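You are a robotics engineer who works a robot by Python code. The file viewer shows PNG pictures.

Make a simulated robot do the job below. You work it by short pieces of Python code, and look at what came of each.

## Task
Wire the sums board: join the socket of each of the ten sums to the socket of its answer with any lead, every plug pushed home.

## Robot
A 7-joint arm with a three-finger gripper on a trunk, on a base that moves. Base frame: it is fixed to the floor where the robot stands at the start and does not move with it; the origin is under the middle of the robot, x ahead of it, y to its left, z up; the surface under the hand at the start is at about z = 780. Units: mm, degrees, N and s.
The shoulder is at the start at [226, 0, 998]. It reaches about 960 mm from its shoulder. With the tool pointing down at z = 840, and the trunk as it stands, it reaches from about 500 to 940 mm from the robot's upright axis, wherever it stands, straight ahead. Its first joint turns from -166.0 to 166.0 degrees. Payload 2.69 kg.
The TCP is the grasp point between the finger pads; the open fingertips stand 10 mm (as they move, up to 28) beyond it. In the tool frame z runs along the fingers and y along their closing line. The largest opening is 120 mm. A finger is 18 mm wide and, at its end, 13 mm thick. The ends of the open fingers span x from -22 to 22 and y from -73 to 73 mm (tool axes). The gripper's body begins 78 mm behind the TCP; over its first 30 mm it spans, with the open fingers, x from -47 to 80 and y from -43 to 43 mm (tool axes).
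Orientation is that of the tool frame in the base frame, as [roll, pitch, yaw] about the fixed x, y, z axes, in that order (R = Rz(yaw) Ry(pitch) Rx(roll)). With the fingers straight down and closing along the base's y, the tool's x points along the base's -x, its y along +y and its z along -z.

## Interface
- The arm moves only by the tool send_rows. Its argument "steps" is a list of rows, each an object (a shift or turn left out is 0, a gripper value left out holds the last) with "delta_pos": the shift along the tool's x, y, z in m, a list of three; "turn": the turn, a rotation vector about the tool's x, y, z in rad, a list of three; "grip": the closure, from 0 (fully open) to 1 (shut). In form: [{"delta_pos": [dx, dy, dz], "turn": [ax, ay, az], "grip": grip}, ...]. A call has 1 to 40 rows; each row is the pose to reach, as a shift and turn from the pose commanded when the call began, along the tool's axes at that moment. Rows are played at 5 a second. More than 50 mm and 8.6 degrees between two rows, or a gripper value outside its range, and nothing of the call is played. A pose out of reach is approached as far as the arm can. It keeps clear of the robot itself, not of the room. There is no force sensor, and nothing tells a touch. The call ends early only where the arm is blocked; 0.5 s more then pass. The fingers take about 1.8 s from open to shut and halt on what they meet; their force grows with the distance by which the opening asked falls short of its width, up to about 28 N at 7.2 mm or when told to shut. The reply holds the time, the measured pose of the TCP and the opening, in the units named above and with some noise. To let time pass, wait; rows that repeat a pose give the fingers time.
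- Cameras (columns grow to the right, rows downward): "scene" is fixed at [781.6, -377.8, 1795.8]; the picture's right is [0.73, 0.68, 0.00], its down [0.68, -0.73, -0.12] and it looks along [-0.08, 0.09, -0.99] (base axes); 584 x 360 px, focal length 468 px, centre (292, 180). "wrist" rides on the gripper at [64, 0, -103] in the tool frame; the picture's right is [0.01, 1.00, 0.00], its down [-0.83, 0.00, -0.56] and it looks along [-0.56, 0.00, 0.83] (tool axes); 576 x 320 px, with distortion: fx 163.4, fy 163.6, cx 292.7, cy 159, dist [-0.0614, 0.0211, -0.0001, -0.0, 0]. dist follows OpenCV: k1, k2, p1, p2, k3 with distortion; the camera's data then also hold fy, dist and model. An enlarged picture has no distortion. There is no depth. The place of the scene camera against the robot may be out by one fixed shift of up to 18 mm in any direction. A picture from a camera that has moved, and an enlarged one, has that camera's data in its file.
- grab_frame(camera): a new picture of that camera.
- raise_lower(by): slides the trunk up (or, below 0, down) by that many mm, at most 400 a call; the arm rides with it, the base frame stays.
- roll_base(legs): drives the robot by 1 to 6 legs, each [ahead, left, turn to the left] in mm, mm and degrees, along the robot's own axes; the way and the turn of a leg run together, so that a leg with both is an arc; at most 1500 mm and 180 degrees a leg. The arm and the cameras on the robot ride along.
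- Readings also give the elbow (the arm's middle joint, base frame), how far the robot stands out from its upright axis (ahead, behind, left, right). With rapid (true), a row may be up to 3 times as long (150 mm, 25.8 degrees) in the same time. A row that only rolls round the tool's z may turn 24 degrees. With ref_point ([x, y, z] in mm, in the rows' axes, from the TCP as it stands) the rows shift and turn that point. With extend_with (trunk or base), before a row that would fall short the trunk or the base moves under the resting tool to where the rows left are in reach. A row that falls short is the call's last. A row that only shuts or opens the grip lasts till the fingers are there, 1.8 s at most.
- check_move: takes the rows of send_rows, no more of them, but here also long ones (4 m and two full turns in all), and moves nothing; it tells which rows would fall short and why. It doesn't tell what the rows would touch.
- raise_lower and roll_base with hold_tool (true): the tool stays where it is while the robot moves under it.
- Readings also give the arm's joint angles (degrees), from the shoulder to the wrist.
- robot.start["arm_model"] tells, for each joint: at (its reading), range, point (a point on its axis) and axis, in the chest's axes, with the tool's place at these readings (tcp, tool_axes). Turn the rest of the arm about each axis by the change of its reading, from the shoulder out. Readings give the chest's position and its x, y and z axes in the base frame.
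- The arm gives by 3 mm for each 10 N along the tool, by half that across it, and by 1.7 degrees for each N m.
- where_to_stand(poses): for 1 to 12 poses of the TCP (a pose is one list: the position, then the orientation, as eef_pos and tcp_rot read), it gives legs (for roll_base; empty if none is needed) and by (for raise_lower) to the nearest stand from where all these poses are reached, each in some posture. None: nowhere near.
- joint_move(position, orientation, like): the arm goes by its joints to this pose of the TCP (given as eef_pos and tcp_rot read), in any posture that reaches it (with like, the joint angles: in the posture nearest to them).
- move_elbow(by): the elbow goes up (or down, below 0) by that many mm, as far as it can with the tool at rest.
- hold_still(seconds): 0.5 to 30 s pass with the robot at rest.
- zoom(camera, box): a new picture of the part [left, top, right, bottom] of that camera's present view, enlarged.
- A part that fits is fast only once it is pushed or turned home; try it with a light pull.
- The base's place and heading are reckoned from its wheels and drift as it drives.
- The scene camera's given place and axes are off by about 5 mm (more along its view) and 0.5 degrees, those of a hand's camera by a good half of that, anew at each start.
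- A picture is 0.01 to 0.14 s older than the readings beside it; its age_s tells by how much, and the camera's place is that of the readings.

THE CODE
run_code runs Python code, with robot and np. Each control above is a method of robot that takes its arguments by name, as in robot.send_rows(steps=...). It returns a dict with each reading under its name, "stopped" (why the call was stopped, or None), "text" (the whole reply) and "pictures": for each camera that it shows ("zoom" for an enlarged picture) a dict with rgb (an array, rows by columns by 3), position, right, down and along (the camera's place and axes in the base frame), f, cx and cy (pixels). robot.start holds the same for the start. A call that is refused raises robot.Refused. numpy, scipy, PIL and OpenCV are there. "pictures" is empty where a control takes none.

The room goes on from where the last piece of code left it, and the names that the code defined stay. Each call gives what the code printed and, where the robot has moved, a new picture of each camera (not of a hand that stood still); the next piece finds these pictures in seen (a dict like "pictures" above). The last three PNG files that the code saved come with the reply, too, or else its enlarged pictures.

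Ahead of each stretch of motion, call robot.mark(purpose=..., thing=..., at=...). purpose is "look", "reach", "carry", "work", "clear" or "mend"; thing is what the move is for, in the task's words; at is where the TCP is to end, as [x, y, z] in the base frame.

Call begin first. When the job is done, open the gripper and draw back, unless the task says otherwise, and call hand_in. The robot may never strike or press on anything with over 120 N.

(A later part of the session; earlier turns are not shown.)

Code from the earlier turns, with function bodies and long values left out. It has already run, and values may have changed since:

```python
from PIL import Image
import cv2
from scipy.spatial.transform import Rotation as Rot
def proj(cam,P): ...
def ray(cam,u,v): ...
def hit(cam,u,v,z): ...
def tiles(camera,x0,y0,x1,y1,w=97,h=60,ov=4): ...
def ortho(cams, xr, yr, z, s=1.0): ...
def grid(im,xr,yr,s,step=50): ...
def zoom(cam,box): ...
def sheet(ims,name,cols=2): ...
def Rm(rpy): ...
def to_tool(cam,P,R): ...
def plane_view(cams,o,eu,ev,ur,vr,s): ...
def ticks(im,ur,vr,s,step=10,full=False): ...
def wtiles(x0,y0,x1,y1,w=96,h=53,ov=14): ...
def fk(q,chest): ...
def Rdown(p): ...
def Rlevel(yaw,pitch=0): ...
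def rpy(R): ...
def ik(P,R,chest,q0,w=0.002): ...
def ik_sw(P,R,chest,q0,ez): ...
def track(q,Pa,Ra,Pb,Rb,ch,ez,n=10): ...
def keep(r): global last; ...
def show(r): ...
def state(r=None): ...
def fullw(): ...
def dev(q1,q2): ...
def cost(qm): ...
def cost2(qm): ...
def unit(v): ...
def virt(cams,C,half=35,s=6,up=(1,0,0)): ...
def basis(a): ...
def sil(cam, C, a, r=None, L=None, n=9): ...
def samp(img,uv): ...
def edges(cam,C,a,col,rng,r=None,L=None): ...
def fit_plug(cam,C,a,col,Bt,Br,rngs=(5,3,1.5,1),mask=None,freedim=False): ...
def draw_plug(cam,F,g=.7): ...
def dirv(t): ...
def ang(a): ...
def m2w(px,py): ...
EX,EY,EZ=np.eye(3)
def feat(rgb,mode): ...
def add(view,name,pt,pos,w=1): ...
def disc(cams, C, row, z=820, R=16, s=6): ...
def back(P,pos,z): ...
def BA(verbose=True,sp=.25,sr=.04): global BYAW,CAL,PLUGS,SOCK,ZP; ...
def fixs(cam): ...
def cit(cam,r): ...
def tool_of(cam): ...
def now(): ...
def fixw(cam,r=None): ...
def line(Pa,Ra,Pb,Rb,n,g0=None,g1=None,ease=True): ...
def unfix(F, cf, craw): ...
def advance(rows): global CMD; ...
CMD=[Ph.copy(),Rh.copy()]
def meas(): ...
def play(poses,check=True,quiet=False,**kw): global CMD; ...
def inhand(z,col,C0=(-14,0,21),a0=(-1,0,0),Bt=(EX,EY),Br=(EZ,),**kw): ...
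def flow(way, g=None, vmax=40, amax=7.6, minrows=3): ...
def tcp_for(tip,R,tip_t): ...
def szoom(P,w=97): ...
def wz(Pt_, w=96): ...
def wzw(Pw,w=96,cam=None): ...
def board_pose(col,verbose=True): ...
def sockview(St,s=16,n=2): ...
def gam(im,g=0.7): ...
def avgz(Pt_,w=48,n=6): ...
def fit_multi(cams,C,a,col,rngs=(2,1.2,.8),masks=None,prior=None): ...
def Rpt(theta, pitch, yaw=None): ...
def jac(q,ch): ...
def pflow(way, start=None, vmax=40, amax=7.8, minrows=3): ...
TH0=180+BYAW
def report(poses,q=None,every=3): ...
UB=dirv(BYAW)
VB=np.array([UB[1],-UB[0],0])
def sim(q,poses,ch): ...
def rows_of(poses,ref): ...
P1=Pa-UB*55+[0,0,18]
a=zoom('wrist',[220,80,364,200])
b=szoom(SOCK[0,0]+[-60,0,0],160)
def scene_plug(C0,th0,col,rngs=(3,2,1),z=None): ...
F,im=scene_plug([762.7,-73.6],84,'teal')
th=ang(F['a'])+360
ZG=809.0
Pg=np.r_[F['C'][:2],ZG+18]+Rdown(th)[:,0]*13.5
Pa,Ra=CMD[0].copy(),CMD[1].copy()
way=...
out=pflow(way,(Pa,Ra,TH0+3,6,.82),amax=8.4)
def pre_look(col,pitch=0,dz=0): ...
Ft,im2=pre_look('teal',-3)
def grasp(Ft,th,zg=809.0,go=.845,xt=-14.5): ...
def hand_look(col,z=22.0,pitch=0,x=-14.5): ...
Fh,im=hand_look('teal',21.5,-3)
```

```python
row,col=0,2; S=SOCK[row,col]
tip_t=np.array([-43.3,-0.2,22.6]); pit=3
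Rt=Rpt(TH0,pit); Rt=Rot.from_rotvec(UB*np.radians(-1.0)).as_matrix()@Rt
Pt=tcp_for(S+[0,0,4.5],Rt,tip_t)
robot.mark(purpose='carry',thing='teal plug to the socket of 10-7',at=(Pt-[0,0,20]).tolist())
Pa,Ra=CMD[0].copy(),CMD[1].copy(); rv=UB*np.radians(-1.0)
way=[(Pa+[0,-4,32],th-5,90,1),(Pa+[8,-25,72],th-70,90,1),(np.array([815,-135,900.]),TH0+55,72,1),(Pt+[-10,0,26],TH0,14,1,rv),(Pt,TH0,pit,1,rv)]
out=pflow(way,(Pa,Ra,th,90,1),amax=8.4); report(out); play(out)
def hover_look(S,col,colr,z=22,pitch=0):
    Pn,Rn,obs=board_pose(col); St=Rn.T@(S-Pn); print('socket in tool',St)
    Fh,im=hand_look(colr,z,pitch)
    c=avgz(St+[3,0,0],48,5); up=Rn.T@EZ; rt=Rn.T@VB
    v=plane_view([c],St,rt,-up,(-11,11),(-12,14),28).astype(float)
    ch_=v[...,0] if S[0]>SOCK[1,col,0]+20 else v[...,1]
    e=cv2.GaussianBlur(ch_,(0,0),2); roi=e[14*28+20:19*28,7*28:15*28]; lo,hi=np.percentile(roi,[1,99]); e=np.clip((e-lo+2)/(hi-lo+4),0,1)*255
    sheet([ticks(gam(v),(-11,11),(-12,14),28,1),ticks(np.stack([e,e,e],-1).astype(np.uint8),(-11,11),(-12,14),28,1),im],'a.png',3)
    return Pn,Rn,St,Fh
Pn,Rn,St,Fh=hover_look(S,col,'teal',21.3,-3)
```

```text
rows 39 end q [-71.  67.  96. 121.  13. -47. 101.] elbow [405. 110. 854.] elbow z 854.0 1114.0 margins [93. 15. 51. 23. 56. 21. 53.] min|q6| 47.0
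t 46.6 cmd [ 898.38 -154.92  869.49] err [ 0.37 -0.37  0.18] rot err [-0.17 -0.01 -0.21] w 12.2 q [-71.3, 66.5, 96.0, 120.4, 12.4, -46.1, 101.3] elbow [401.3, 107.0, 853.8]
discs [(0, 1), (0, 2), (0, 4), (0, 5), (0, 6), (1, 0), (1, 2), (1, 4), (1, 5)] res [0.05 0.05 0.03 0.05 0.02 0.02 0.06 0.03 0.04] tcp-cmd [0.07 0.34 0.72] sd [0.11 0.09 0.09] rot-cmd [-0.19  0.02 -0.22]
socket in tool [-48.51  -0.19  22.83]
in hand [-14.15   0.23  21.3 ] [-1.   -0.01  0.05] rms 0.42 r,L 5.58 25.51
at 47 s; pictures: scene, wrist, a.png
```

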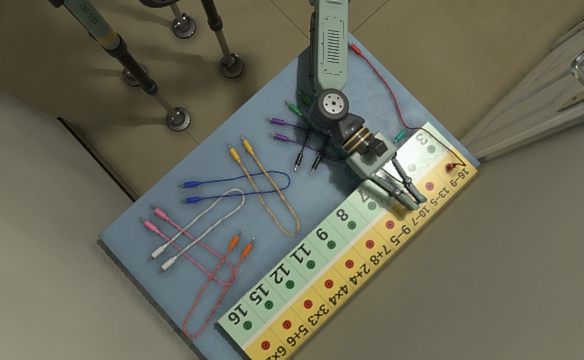

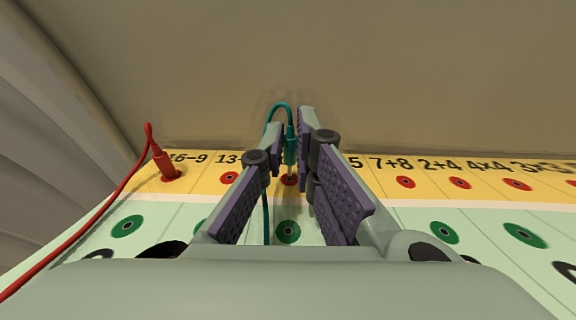

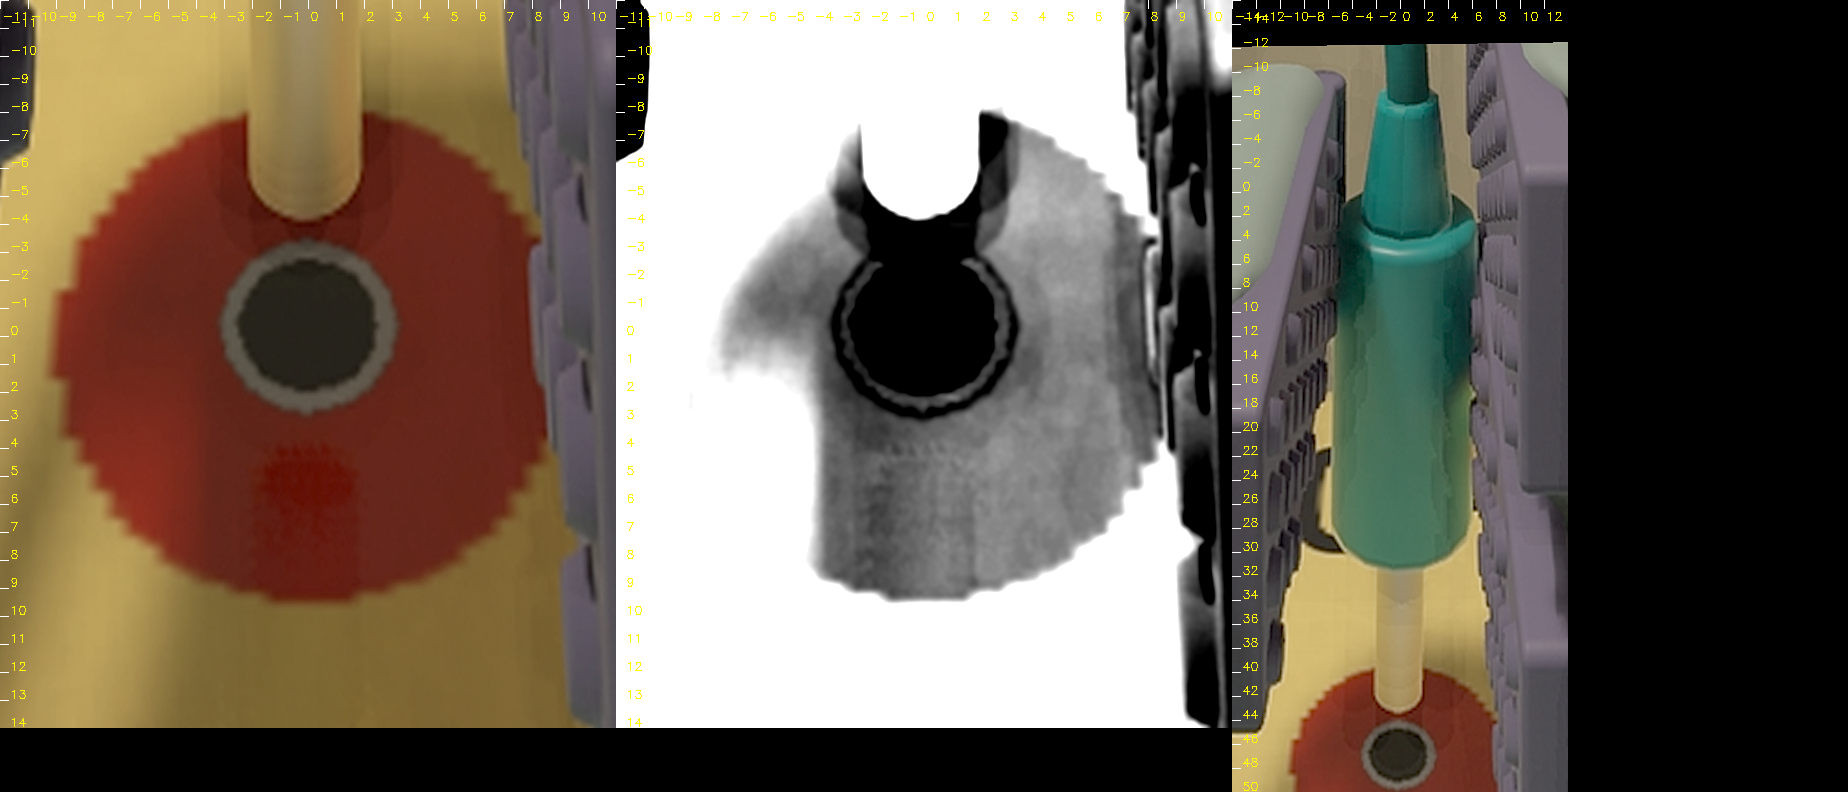

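```python
def status(S,col,colr,Fh,verbose=True):
    Pn,Rn,obs=board_pose(col,verbose=False); St=Rn.T@(S-Pn)
    ct=wz([-20,0,Fh['C'][2]]); F=fit_plug(ct,Fh['C'],Fh['a'],colr,[EX,EY],[EZ],rngs=(2,1,1))
    gap=F['C'][0]-12.4-St[0]
    if verbose: print('  socket in tool',St,'plug',F['C'],'gap',round(gap,2),'lag',Pn-CMD[0],'n',len(obs))
    return Pn,Rn,St,F,gap
def insert(S,col,colr,Fh,Pn,Rn,St,dfwd=0,dright=0,h=5,over=5.0):
    Pa,Ra=CMD[0].copy(),CMD[1].copy(); bias=Pn[2]-Pa[2]
    travel=Fh['C'][0]-12.4-St[0]; B=Pa+UB*dfwd+VB*dright
    robot.mark(purpose='work',thing=f'push the {colr} plug home',at=(B-[0,0,travel]).tolist())
    play([(B-[0,0,max(h-2.5,.5)],Ra,1),(B-[0,0,h+1.5],Ra,1),(B-[0,0,h+5],Ra,1)],quiet=True)
    Pn,Rn,St2,F,gap=status(S,col,colr,Fh); ims=[sockview(St2,12)]
    if Pn[2]-CMD[0][2]-bias>3.4 or abs(F['C'][0]-Fh['C'][0])>1.5:
        print('NOT ENTERED?'); sheet(ims,'a.png',4); return False
    play(line(CMD[0],Ra,B-[0,0,travel+over],Ra,5,1,1),quiet=True)
    Pn,Rn,St2,F,gap=status(S,col,colr,Fh); ims.append(sockview(St2,12))
    if gap>.45:
        play(line(CMD[0],Ra,CMD[0]-[0,0,gap+2],Ra,2,1,1),quiet=True)
        Pn,Rn,St2,F,gap=status(S,col,colr,Fh); ims.append(sockview(St2,12))
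    if gap>.6: print('NOT HOME'); sheet(ims,'a.png',4); return False
    Pp=CMD[0].copy(); Pp[2]=Pn[2]-bias+1.3
    play(line(CMD[0],Ra,Pp,Ra,2,1,1),quiet=True)
    Pn,Rn,St2,F,gap=status(S,col,colr,Fh); ims.append(sockview(St2,12)); sheet(ims,'a.png',4)
    print('t',last['time_s'],'elbow',last['elbow'])
    return gap<.6
def sockview(St,s=16,n=2):
    c=avgz(St+[13,0,0],96,n); im=plane_view([c],St,EY,-EX,(-14,14),(-40,10),s)
    return ticks(gam(im,.6),(-14,14),(-40,10),s,2)
print(insert(S,col,'teal',Fh,Pn,Rn,St,dfwd=-.2,dright=.1,h=5.4))
```

```text
socket in tool [-39.16  -0.11  22.3 ] plug [-15.14   0.41  21.3 ] gap 11.62 lag [0.26 0.27 1.73] n 10
  socket in tool [-27.42   0.06  21.83] plug [-14.38   0.36  21.3 ] gap 0.63 lag [-0.17  0.24  6.32] n 8
  socket in tool [-27.4    0.08  21.86] plug [-14.36   0.35  21.3 ] gap 0.64 lag [-0.28  0.26  8.88] n 10
NOT HOME
False
at 50 s; pictures: scene, wrist, a.png
```

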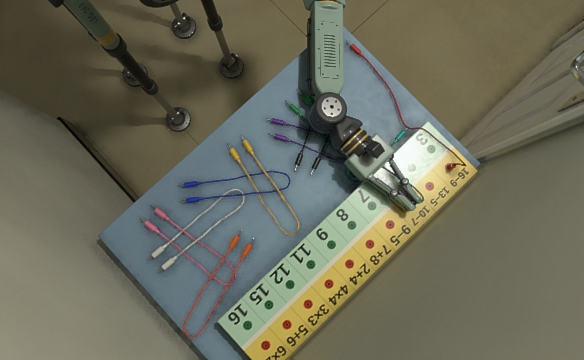

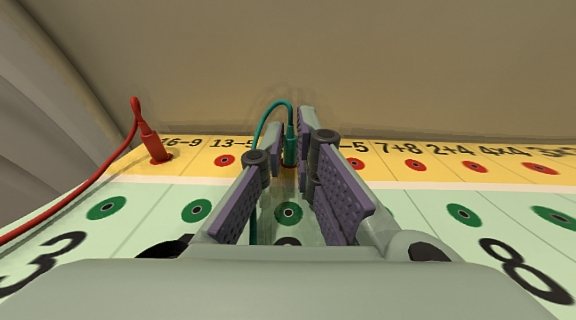

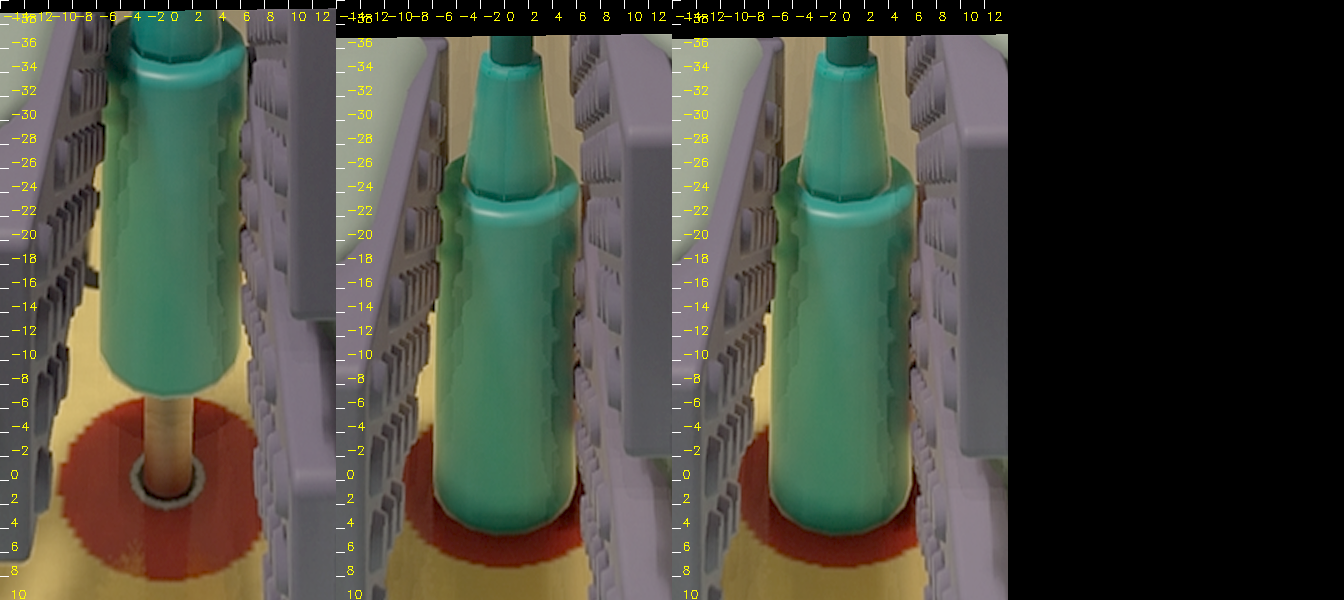

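```python
Pn,Rn,St2,F,gap=status(S,col,'teal',Fh); Ra=CMD[1].copy()
Pp=CMD[0].copy(); Pp[2]=Pn[2]-.6+1.3
play(line(CMD[0],Ra,Pp,Ra,3,1,1),quiet=True)
Pn,Rn,St3,F,gap3=status(S,col,'teal',Fh); i1=sockview(St3,12)
def release(what,pit,back=55,side=0):
    Pa,Ra=CMD[0].copy(),CMD[1].copy(); P1=Pa-UB*back+[0,0,18]+VB*side
    robot.mark(purpose='clear',thing=what,at=P1.tolist())
    rows=[(Pa-[0,0,.8],Ra,.82)]+pflow([(Pa-UB*28+[0,0,4],TH0,pit,.82),(P1,TH0,pit+6,.82)],(Pa-[0,0,.8],Ra,TH0,pit,.82))
    play(rows)
def overview(name='map.png',xr=(480,985),yr=(-690,70),s=2,z=790):
    global TL
    TL=[fixs(c) for c in tiles('scene',95,15,485,360)]
    Image.fromarray(grid(gam(ortho(TL,xr,yr,z,s),.8),xr,yr,s)).save(name)
if abs(St3[0]-St2[0])<.5:
    release('teal plug in the socket of 10-7',3)
    overview()
Image.fromarray(i1).save('a.png')
```

```text
socket in tool [-27.39   0.08  21.86] plug [-14.37   0.39  21.3 ] gap 0.62 lag [-0.28  0.26  8.87] n 10
  socket in tool [-27.4    0.1   21.83] plug [-14.36   0.33  21.3 ] gap 0.63 lag [ 0.2   0.27 -0.37] n 10
t 52.2 cmd [ 843.28 -151.74  867.47] err [ 0.39  0.05 -0.49] rot err [-0.17 -0.41 -0.26] w 21.1 q [-77.6, 71.8, 99.1, 130.9, 4.3, -51.9, 103.6] elbow [373.9, 132.5, 881.7]
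at 52 s; pictures: scene, wrist, map.png, a.png
```

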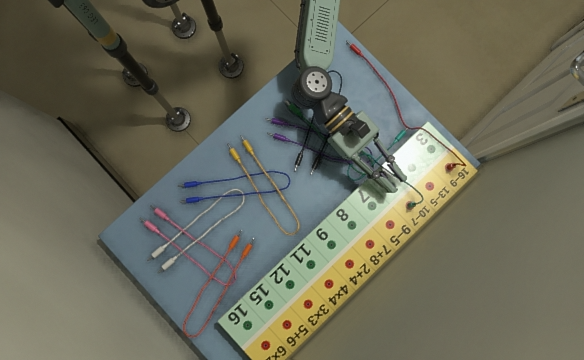

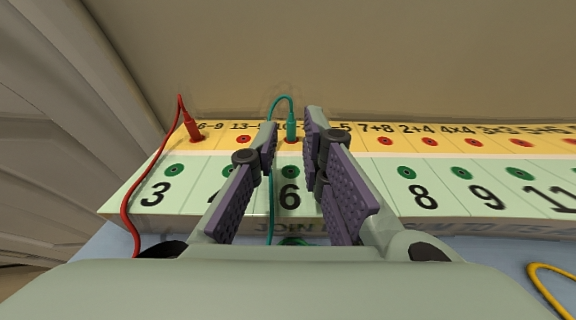

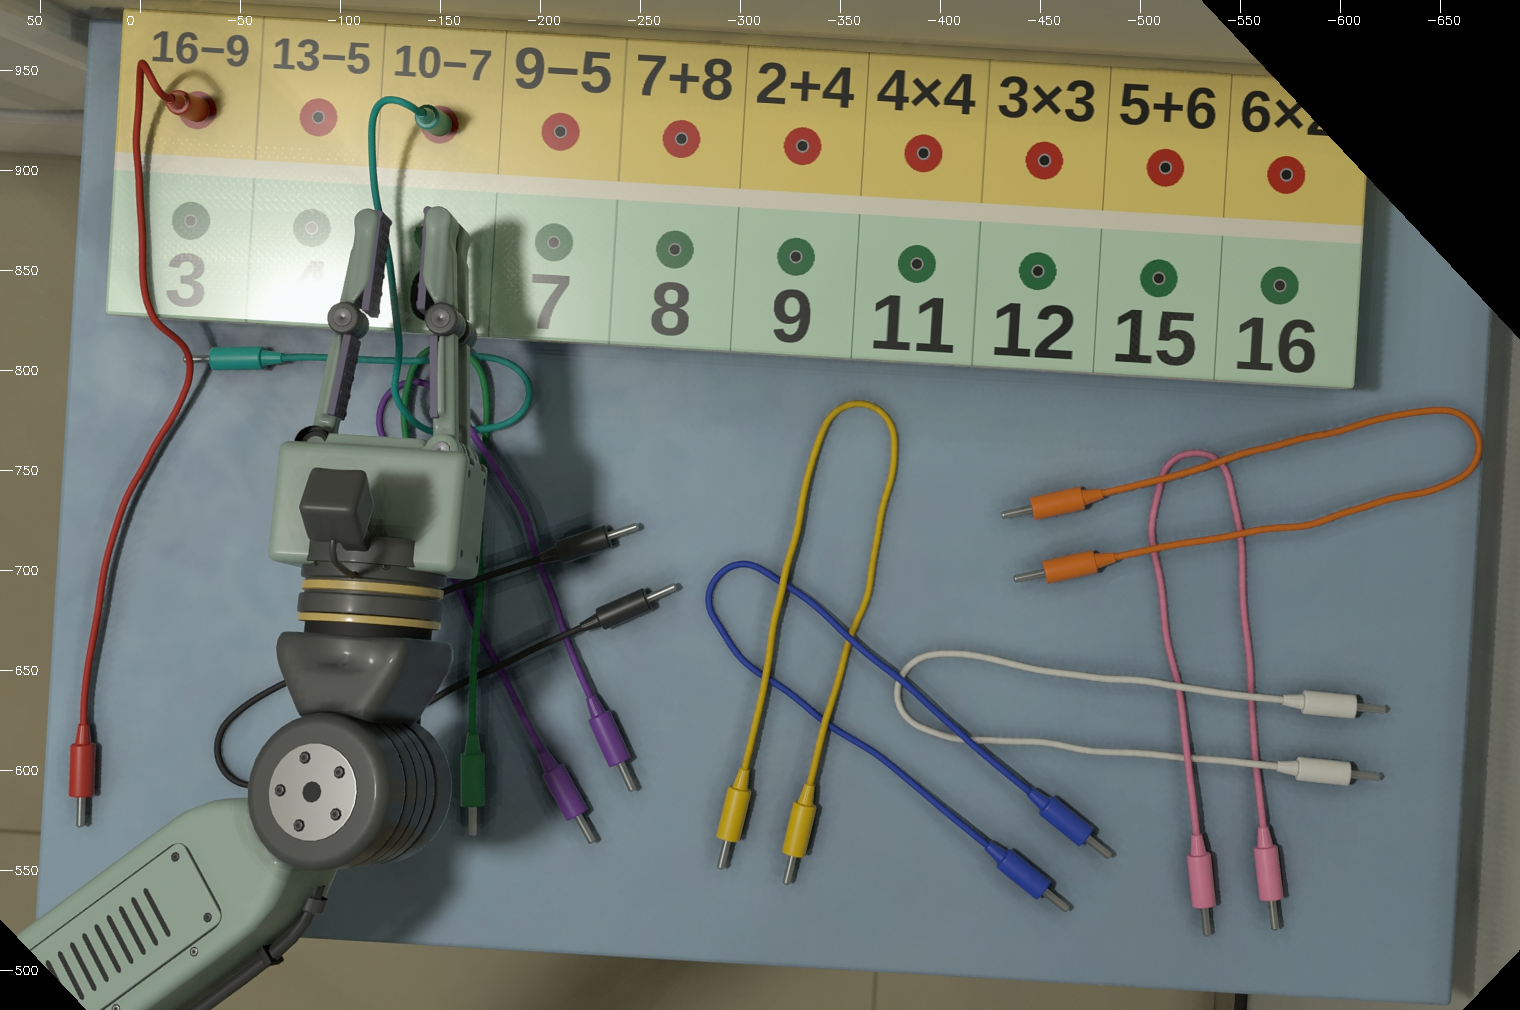

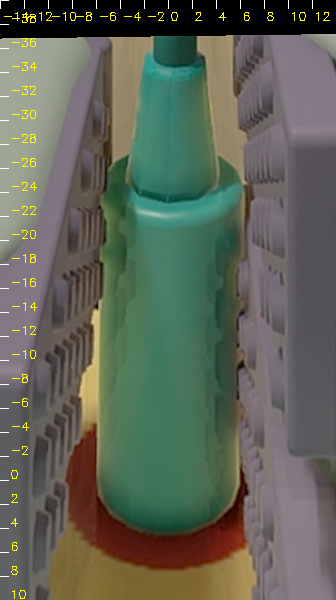

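```python
F,im=scene_plug([806,-47],90,'teal')
def edge_gap(P): return (SOCK[1,0]-np.array(P))@UB-48.3
for s_ in (-28,-13,0,13,23): print(s_,edge_gap(F['C']-F['a']*s_))
c=fixs(szoom([810,-70,790],70))
o=SOCK[1,0].copy()
ims=[ticks(gam(plane_view([c],[o[0],o[1],z],VB,-UB,(-30,90),(35,85),9),.6),(-30,90),(35,85),9,5) for z in (820.5,787.7)]
sheet(ims,'a.png',1)
ct=wz([-75,0,-5],160); Image.fromarray(gam(ct['rgb'],.6)).save('b.png')
```

```text
scene fit [806.03 -48.36 787.71] 90.5 rms 0.37
-28 18.751681222400506
-13 17.725262227392392
0 16.835699098385405
13 15.946135969378417
23 15.261856639372937
at 52 s; pictures: a.png, b.png
```

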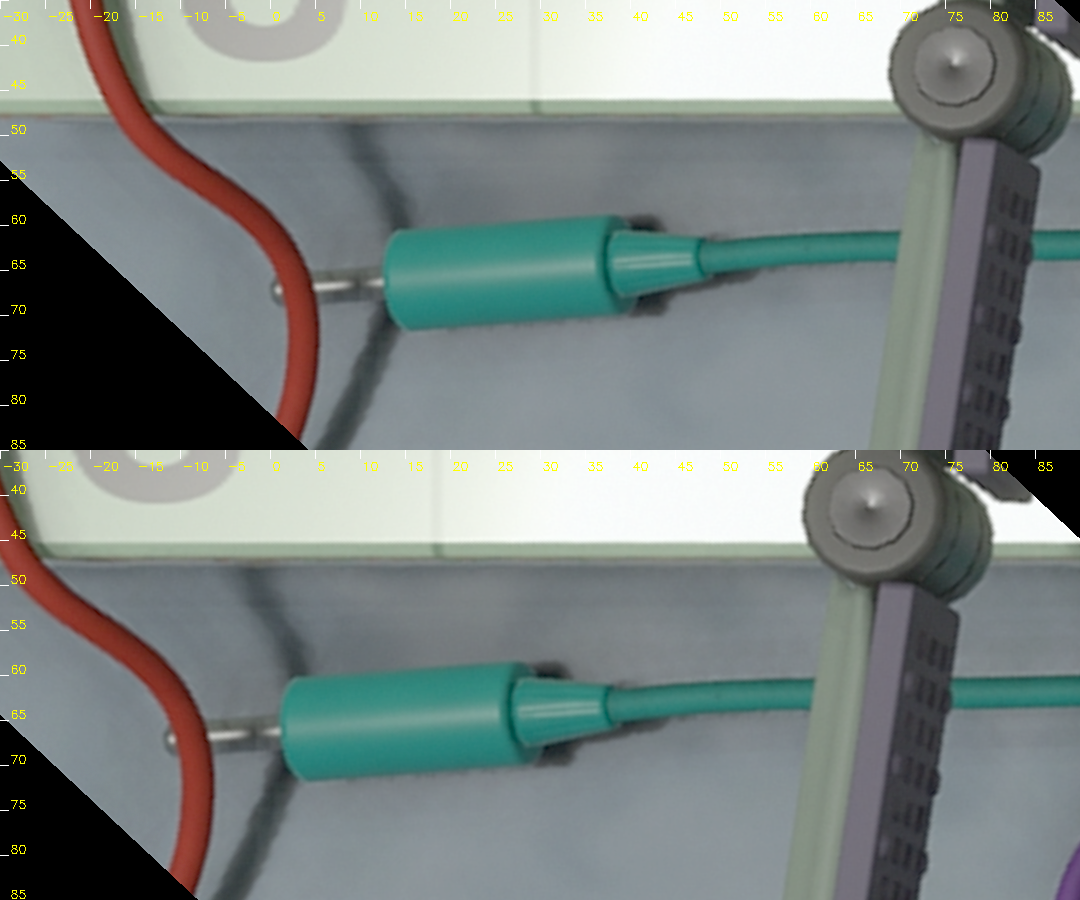

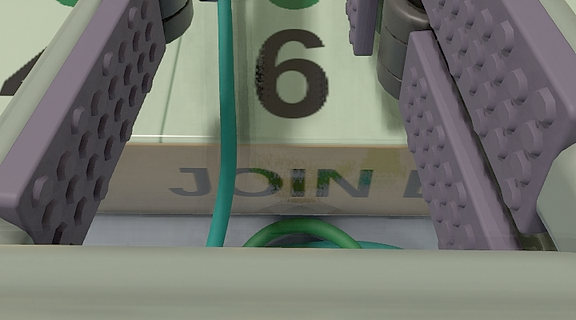

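```python
th=360+90+BYAW; lean=VB*np.radians(4)   # top of the hand leans away from the board
Rg=Rot.from_rotvec(lean).as_matrix()@Rpt(th,90); print('tool z',Rg[:,2])
Cp=F['C'].copy()
neck=Cp-F['a']*23.5; face=neck+UB*edge_gap(neck)
Pd=face-UB*0.2-Rg@np.array([0,-23.3,22.]); Pd[2]=810.2
print(Pd)
robot.mark(purpose='reach',thing='teal lead, second plug',at=Pd.tolist())
Pa,Ra=CMD[0].copy(),CMD[1].copy(); Pg=Pd+[0,0,44]-UB*2
way=[(Pa-UB*22+[0,10,14],TH0+18,28,.82),(np.array([775,-100,885.]),TH0+110,88,.82),(Pg+[-8,0,20],th-30,90,.82,lean*.7),(Pg,th,90,.82,lean)]
out=pflow(way,(Pa,Ra,TH0,9,.82),amax=8.4); report(out); play(out)
Pn,Rn,_=board_pose(1)
Ft,im2=pre_look('teal',-4) if False else (None,None)
c=wz([-15,-8,55],130); Image.fromarray(gam(c['rgb'],.6)).resize((1152,640),Image.BICUBIC).save('a.png')
c=wzw(Cp); Fw=fit_plug(c,Cp+Pn*0,F['a'],'teal',[EX,EY],[EZ],rngs=(3,2,1)); print(Fw['C'],ang(Fw['a']))
```

```text
tool z [ 0.07 -0.   -1.  ]
[796.51 -71.28 810.2 ]
rows 38 end q [ -61.   92.   78.   96.  -91.  -98. -122.] elbow [ 471.  107. 1017.] elbow z 897.0 1026.0 margins [87. 31. 50. 14. 70. 11. 50.] min|q6| 54.0
t 60.1 cmd [794.52 -71.16 854.2 ] err [-0.23 -1.47  1.2 ] rot err [-0.14 -0.13  0.13] w 21.1 q [-62.1, 101.1, 86.9, 96.1, -99.4, -88.3, -121.1] elbow [456.8, 106.5, 1070.8]
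discs [(0, 0), (0, 1), (1, 0), (1, 1), (1, 2)] res [0.02 0.06 0.04 0.02 0.04] tcp-cmd [-0.52 -1.4   0.27] sd [0.15 0.17 0.17] rot-cmd [-0.15 -0.1   0.12]
[806.92 -48.77 787.71] 91.90565881852719
at 60 s; pictures: scene, wrist, a.png
```

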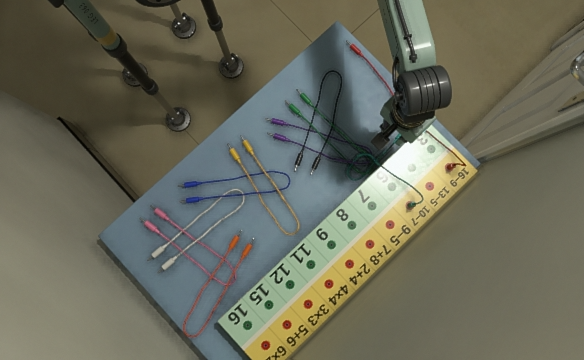

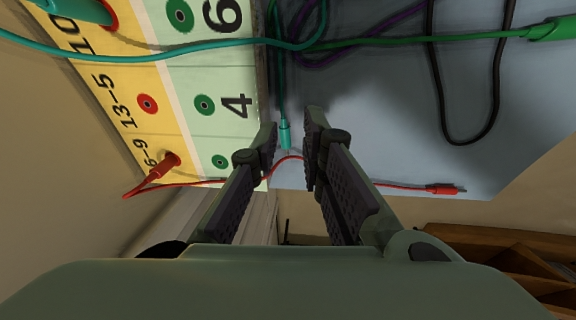

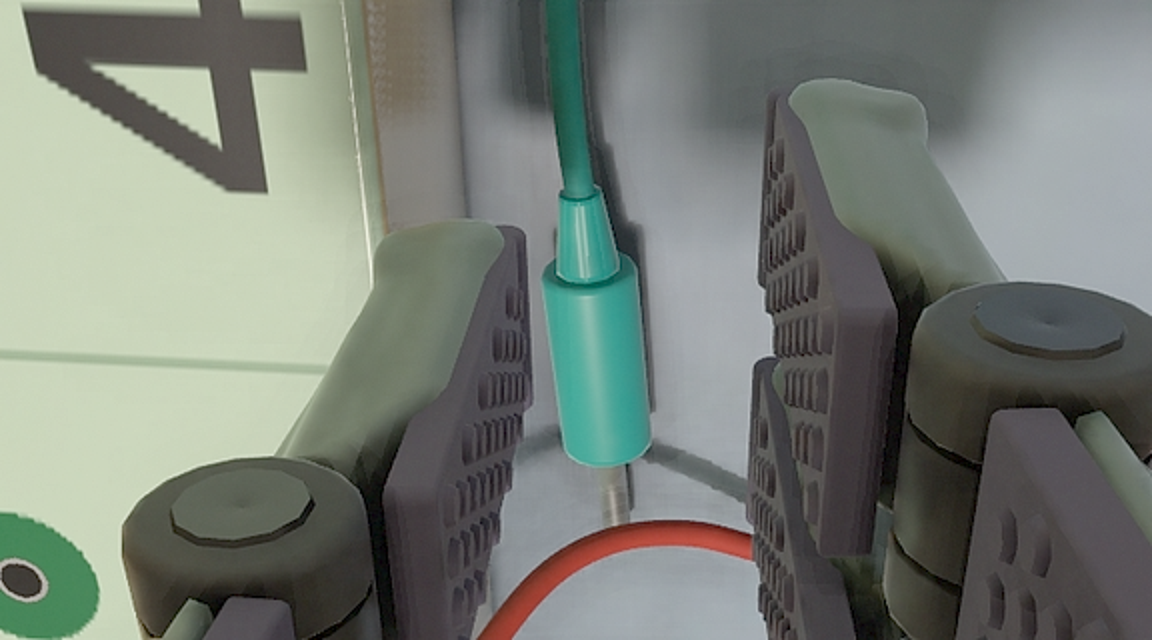

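```python
c=wz([-15,-8,55],130)
def tw(c,u,v,z):
    d=Rn@ray(c,u,v); p=Pn+Rn@c['position']; return p+d*(z-p[2])/d[2]
for u_,v_,z_ in ((457/2,20/2,781.5),(466/2,200/2,781.5),(366/2,10/2,819.5),(384/2,220/2,819.5),(578/2,195/2,789),(565/2,20/2,791)):
    p=tw(c,u_,v_,z_); print(p,round(edge_gap(p),2))
tipo=Pn+Rn@np.array([0,-22.8,22]); print('finger back',tipo,edge_gap(tipo))
Pa,Ra=CMD[0].copy(),CMD[1].copy()
shift=edge_gap(tipo)-0.1
Pd=Pa+UB*shift+[0,0.8,0]; Pd[2]=810.2
rows=[(Pa+[0,0,-10],Ra,.82),(Pa+UB*shift*.6+[0,.5,-22],Ra,.82),(Pd+[0,0,12],Ra,.82),(Pd+[0,0,5],Ra,.82),(Pd+[0,0,1],Ra,.82),(Pd,Ra,.82)]
play(rows)
c=wz([-10,-5,25],110); i1=gam(c['rgb'],.6)
Pn,Rn,_=board_pose(1)
Image.fromarray(i1).resize((1152,640),Image.BICUBIC).save('a.png')
```

```text
[820.7  -89.32 781.5 ] -0.24
[822.33 -67.56 781.5 ] -0.58
[820.25 -99.05 819.5 ] -0.36
[821.7  -79.11 819.5 ] -0.63
[806.88 -70.58 789.  ] 14.67
[806.43 -91.14 791.  ] 13.9
finger back [818.27 -74.   834.16] 3.0940370356712776
t 61.6 cmd [797.51 -70.54 810.2 ] err [-1.04 -0.18  2.25] rot err [-0.21 -0.5  -0.13] w 20.4 q [-62.0, 98.1, 90.5, 97.0, -95.9, -84.7, -121.5] elbow [462.2, 108.0, 1050.4]
discs [(0, 0), (0, 1), (1, 0), (1, 1)] res [0.07 0.05 0.04 0.11] tcp-cmd [-1.35 -1.47  1.55] sd [0.17 0.16 0.19] rot-cmd [-0.21 -0.47 -0.09]
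at 62 s; pictures: scene, wrist, a.png
```

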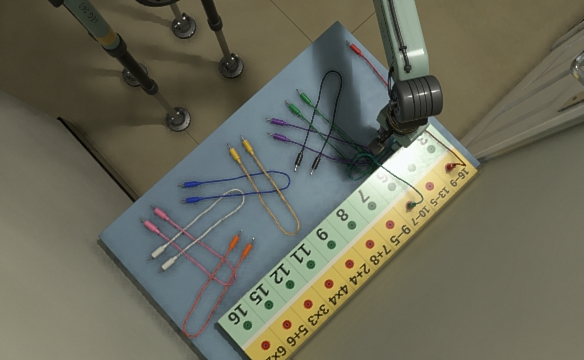

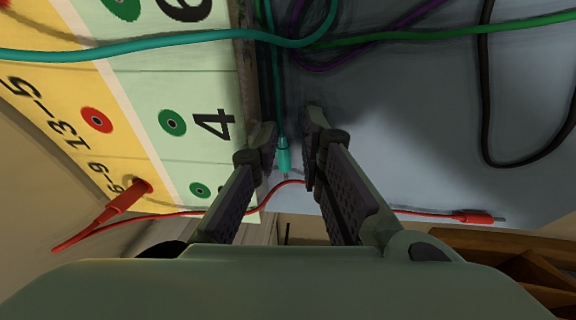

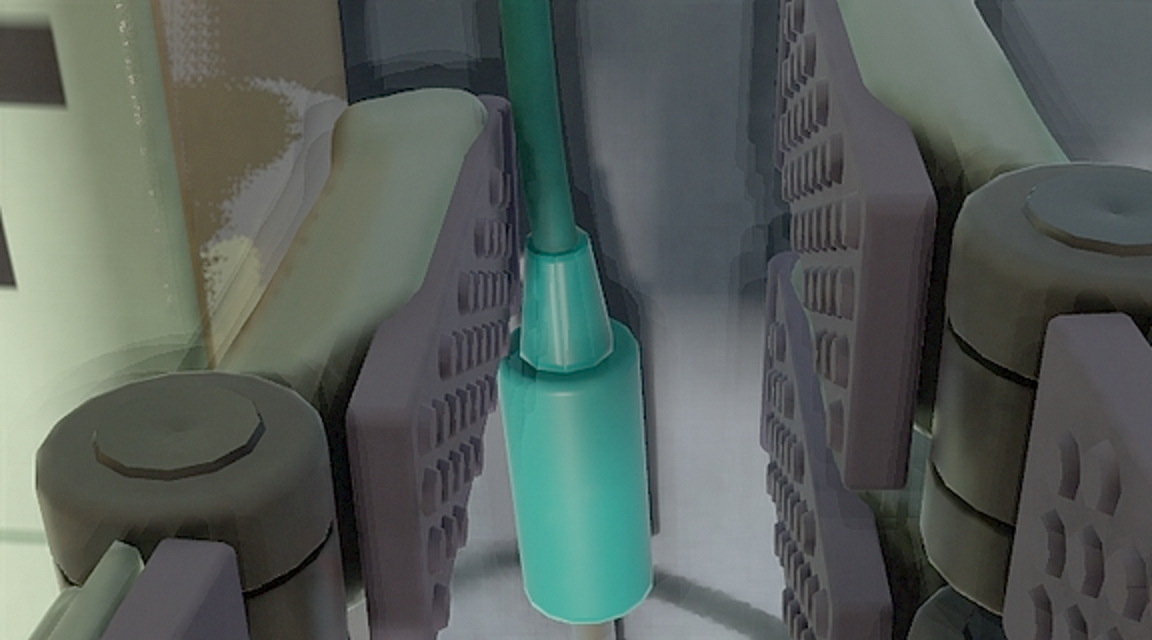

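```python
Pa,Ra=CMD[0].copy(),CMD[1].copy(); Ru=Rpt(th,90)
robot.mark(purpose='work',thing='draw the teal plug clear of the board',at=(Pa-UB*9).tolist())
P1=Pa-UB*10.5; P1[2]=809.6
play(line(Pa,Ra,P1,Ru,4,.82,.82))
ct=wz([-20,0,21.5]); Ft=fit_plug(ct,[-24,-4,21.8],[-1,0,0],'teal',[EX,EY],[EZ],rngs=(4,3,2,1)); print(Ft['C'],Ft['a'])
Image.fromarray(draw_plug(ct,Ft,.6)).resize((1152,640),Image.BICUBIC).save('a.png')
```

```text
t 62.7 cmd [787.02 -69.91 809.6 ] err [ 0.24 -0.4   0.47] rot err [-0.24 -0.27 -0.03] w 21.7 q [-61.1, 98.2, 91.0, 95.5, -98.1, -87.9, -120.7] elbow [468.4, 106.1, 1051.2]
[-23.42  -2.09  21.8 ] [-0.98  0.2   0.  ]
at 63 s; pictures: scene, wrist, a.png
```

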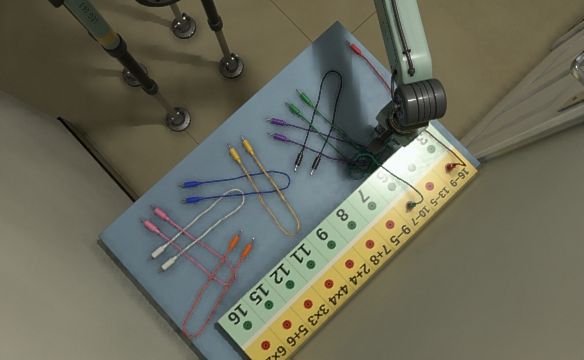

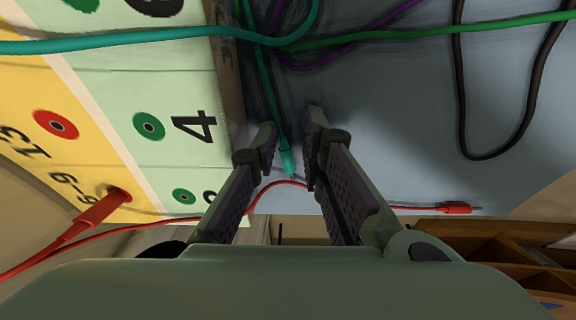

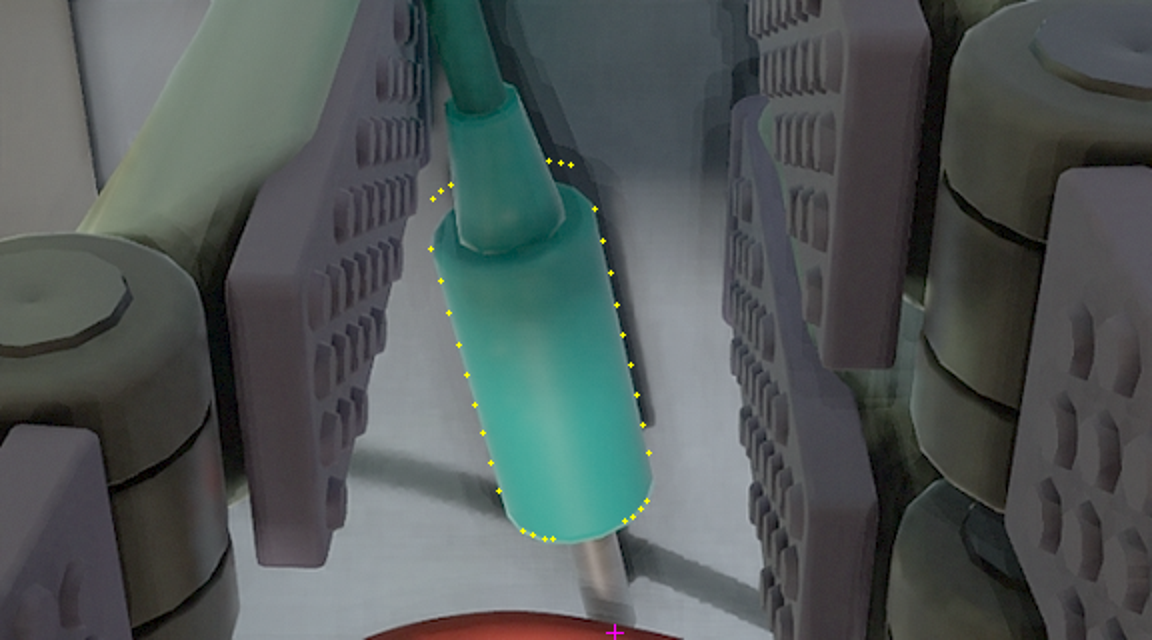

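```python
Pa,Ra=CMD[0].copy(),CMD[1].copy()
th=th+9; Rn_=Rpt(th,90); Cw=Pa+Ra@Ft['C']; Pd=Cw-Rn_@np.array([-14.5,1.0,0]); Pd[2]=809.0
print(Pd,edge_gap(Pd+Rn_@np.array([9,-23,22])))
robot.mark(purpose='reach',thing='teal lead, second plug',at=Pd.tolist())
Pm=Pa+(Pd-Pa)*.4+UB*1.5
play([(Pm,Rpt(th-5,90),.82),(Pd,Rn_,.82),(Pd,Rn_,1.0)])
Fh,im=hand_look('teal',21.5,-2)
Pn,Rn,_=board_pose(1)
Image.fromarray(im).save('a.png')
```

```text
[792.91 -61.   809.  ] 5.060997189952531
t 64.3 cmd [792.91 -61.   809.  ] err [ 0.69 -0.96  1.43] rot err [0.13 0.12 0.1 ] w 12.1 q [-60.4, 98.8, 91.8, 93.2, -98.7, -87.9, -128.1] elbow [470.6, 101.8, 1053.2]
in hand [-15.55   0.36  21.5 ] [-1.   -0.01  0.03] rms 0.25 r,L 5.72 24.8
discs [(0, 1), (1, 0), (1, 1)] res [0.02 0.01 0.03] tcp-cmd [ 0.28 -1.64  0.32] sd [0.15 0.15 0.17] rot-cmd [0.12 0.13 0.1 ]
at 64 s; pictures: scene, wrist, a.png
```

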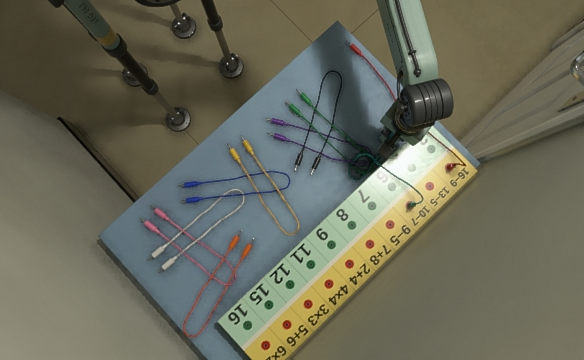

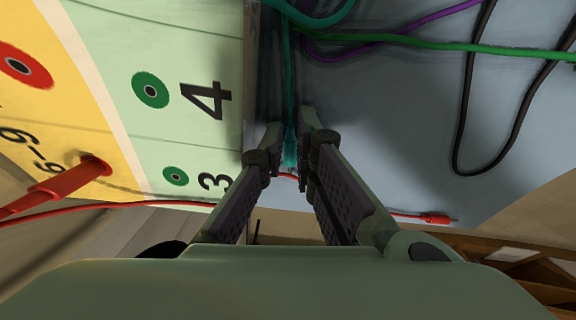

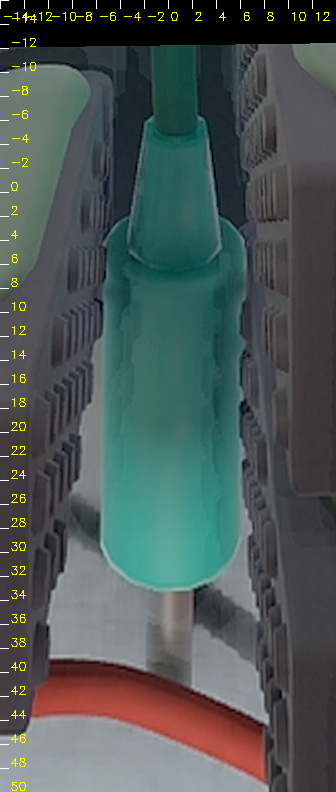

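```python
def target(row,col,tip_t,pit,h=4.5,roll=-.7):
    rv=UB*np.radians(roll); Rt=Rot.from_rotvec(rv).as_matrix()@Rpt(TH0,pit)
    return tcp_for(SOCK[row,col]+[0,0,h],Rt,tip_t),rv
def hover_look(S,col,colr,z=22,pitch=0):
    Pn,Rn,obs=board_pose(col); St=Rn.T@(S-Pn); print('socket in tool',St)
    Fh,im=hand_look(colr,z,pitch)
    c=avgz(St+[3,0,0],48,5); up=Rn.T@EZ; rt=Rn.T@VB
    v=plane_view([c],St,rt,-up,(-10,10),(-12,14),28).astype(float)
    far=S[0]>SOCK[1,col,0]+20
    ch_=(v[...,1]+v[...,2])/(v[...,0]+5) if far else (v[...,0]+v[...,2])/(v[...,1]+5)
    e=cv2.GaussianBlur(ch_,(0,0),2.5); roi=e[15*28+14:20*28,6*28:14*28]; lo,hi=np.percentile(roi,[1,99]); d=(hi-lo)*.15; e=np.clip((e-lo+d)/(hi-lo+2*d),0,1)*255
    a=ticks(gam(v),(-10,10),(-12,14),28,2); b=ticks(np.stack([e,e,e],-1).astype(np.uint8),(-10,10),(-12,14),28,2)
    Hh=max(a.shape[0],im.shape[0]); pad=lambda x:np.pad(x,((0,Hh-x.shape[0]),(0,0),(0,0)))
    Image.fromarray(np.hstack([pad(a),pad(b),pad(im)])).save('a.png')
    return Pn,Rn,St,Fh
row,col=1,0; S=SOCK[row,col]; pit=5.5
Pt,rv=target(row,col,[-44.3,0,23.2],pit)
robot.mark(purpose='carry',thing='teal plug to the socket of answer 3',at=(Pt-[0,0,20]).tolist())
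Pa,Ra=CMD[0].copy(),CMD[1].copy()
way=[(Pa+[-6,-16,9],th-2,90,1),(Pa+[-12,-24,45],th-12,90,1),(Pa+[-12,-28,78],th-75,90,1),(np.array([795,-70,900.]),TH0+55,72,1),(Pt+[-10,0,26],TH0,16,1,rv),(Pt,TH0,pit,1,rv)]
out=pflow(way,(Pa,Ra,th,90,1),amax=8.4); report(out); play(out)
Pn,Rn,St,Fh=hover_look(S,col,'teal',20.5,-5.5)
```

```text
rows 40 end q [-91.  55.  89. 123. -15. -33. 137.] elbow [296. 107. 795.] elbow z 795.0 1076.0 margins [73. 22. 56. 22. 62. 16. 35.] min|q6| 33.0
t 72.8 cmd [853.22 -34.54 871.39] err [0.55 0.34 0.21] rot err [-0.06  0.14  0.11] w 12.1 q [-90.9, 55.2, 89.1, 122.6, -15.0, -33.1, 136.9] elbow [296.4, 105.1, 797.7]
discs [(0, 3), (0, 4), (1, 0), (1, 2), (1, 3), (1, 4)] res [0.02 0.06 0.01 0.06 0.05 0.05] tcp-cmd [ 0.28 -0.13  0.7 ] sd [0.17 0.13 0.17] rot-cmd [-0.05  0.17  0.05]
socket in tool [-49.44  -0.22  23.55]
in hand [-15.23   0.3   20.5 ] [-1.  -0.   0.1] rms 0.46 r,L 5.64 25.13
at 73 s; pictures: scene, wrist, a.png
```

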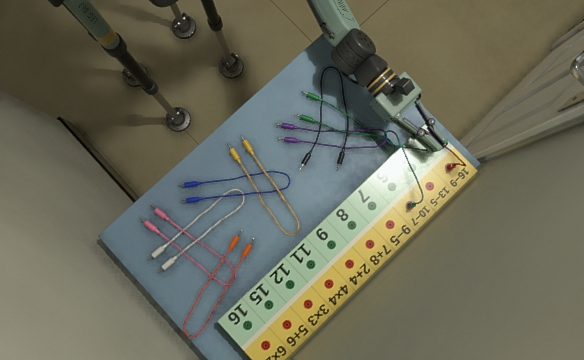

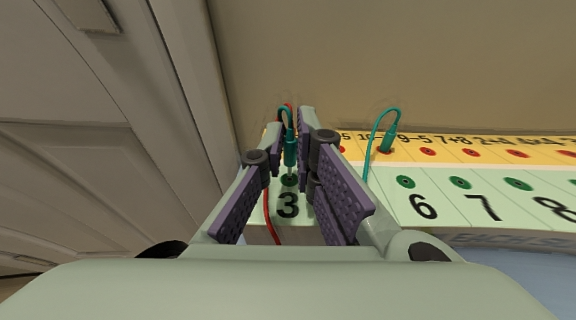

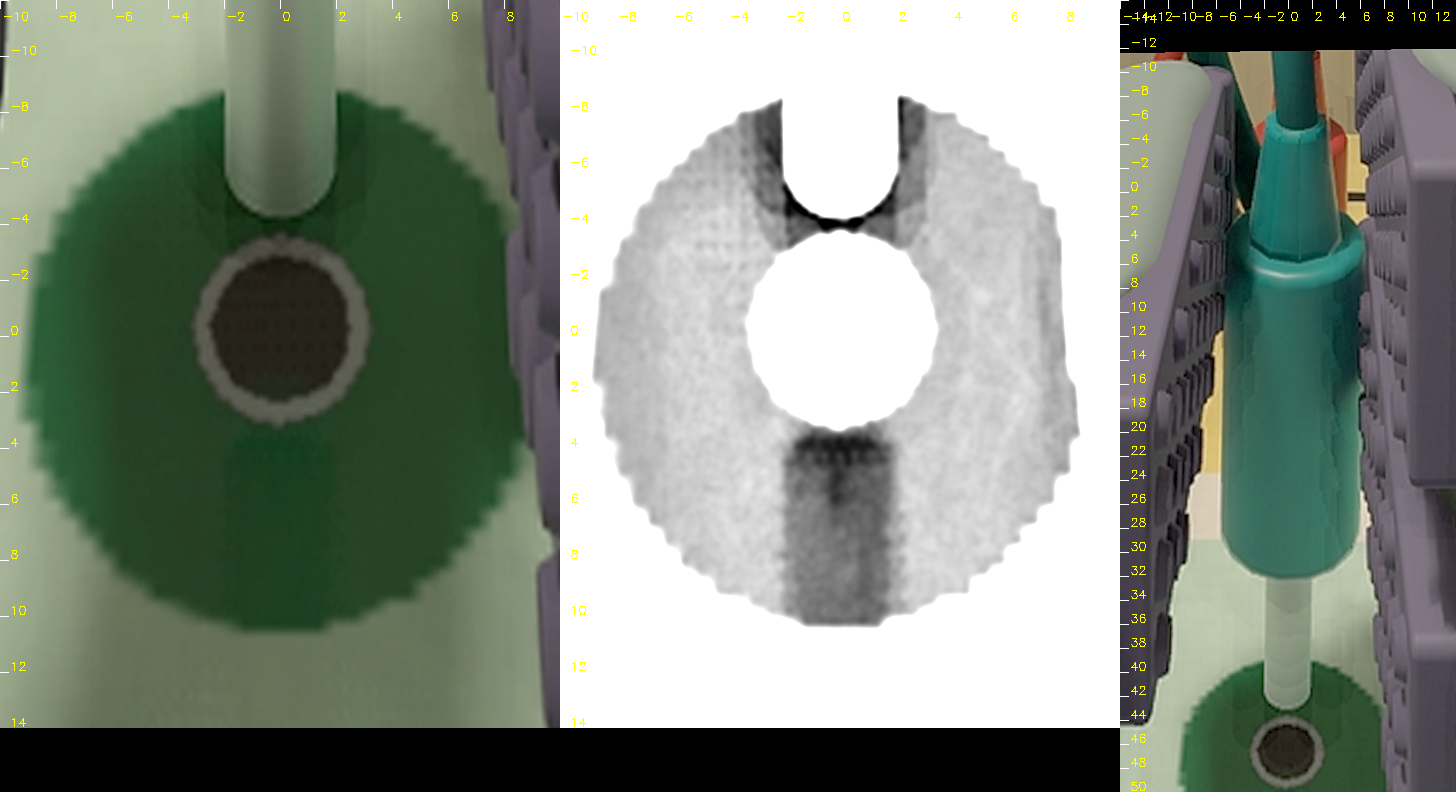

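```python
def upview(St,Rn,s=12):
    c=avgz(St+[13,0,0],96,2); im=plane_view([c],St,Rn.T@VB,-(Rn.T@EZ),(-14,14),(-40,10),s)
    return ticks(gam(im,.6),(-14,14),(-40,10),s,2)
def insert(S,col,colr,Fh,Pn,Rn,St,dfwd=0,dright=0,h=5,over=5.0):
    Pa,Ra=CMD[0].copy(),CMD[1].copy(); bias=Pn[2]-Pa[2]
    sh=Pn+Rn@(Fh['C']+Fh['a']*12.8); travel=sh[2]-S[2]; B=Pa+UB*dfwd+VB*dright; print('travel',round(travel,1))
    robot.mark(purpose='work',thing=f'push the {colr} plug home',at=(B-[0,0,travel]).tolist())
    play([(B-[0,0,max(h-2.5,.5)],Ra,1),(B-[0,0,h+1.5],Ra,1),(B-[0,0,h+5],Ra,1)],quiet=True)
    Pn,Rn,St2,F,gap=status(S,col,colr,Fh); ims=[upview(St2,Rn)]
    if Pn[2]-CMD[0][2]-bias>3.4 or abs(F['C'][0]-Fh['C'][0])>2.5:
        print('NOT ENTERED?'); sheet(ims,'a.png',4); return False
    play(line(CMD[0],Ra,B-[0,0,travel+over],Ra,5,1,1),quiet=True)
    Pn,Rn,St2,F,gap=status(S,col,colr,Fh); ims.append(upview(St2,Rn))
    if gap>1.3:
        play(line(CMD[0],Ra,CMD[0]-[0,0,2.5],Ra,2,1,1),quiet=True)
        Pn,Rn,St2,F,gap=status(S,col,colr,Fh); ims.append(upview(St2,Rn))
    if gap>1.3: print('NOT HOME'); sheet(ims,'a.png',4); return False
    Pp=CMD[0].copy(); Pp[2]=Pn[2]-bias+1.4
    play(line(CMD[0],Ra,Pp,Ra,2,1,1),quiet=True)
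    Pn,Rn,St3,F,gap=status(S,col,colr,Fh); ims.append(upview(St3,Rn)); sheet(ims,'a.png',4)
    print('t',last['time_s'],'elbow',last['elbow'])
    return abs(St3[0]-St2[0])<.5
ok=insert(S,col,'teal',Fh,Pn,Rn,St,dfwd=-.55,dright=0,h=5.2); print(ok)
```

```text
travel 21.5
  socket in tool [-40.22  -0.32  23.29] plug [-15.13   0.32  20.5 ] gap 12.68 lag [-0.08 -0.46  1.59] n 6
  socket in tool [-28.74  -0.27  22.3 ] plug [-15.12   0.2   20.5 ] gap 1.22 lag [-0.53 -0.51  6.18] n 5
  socket in tool [-28.85  -0.12  22.43] plug [-15.14   0.24  20.5 ] gap 1.31 lag [-0.22 -0.34 -0.3 ] n 5
t 75.8 elbow [289.4, 97.2, 784.3]
True
at 76 s; pictures: scene, wrist, a.png
```

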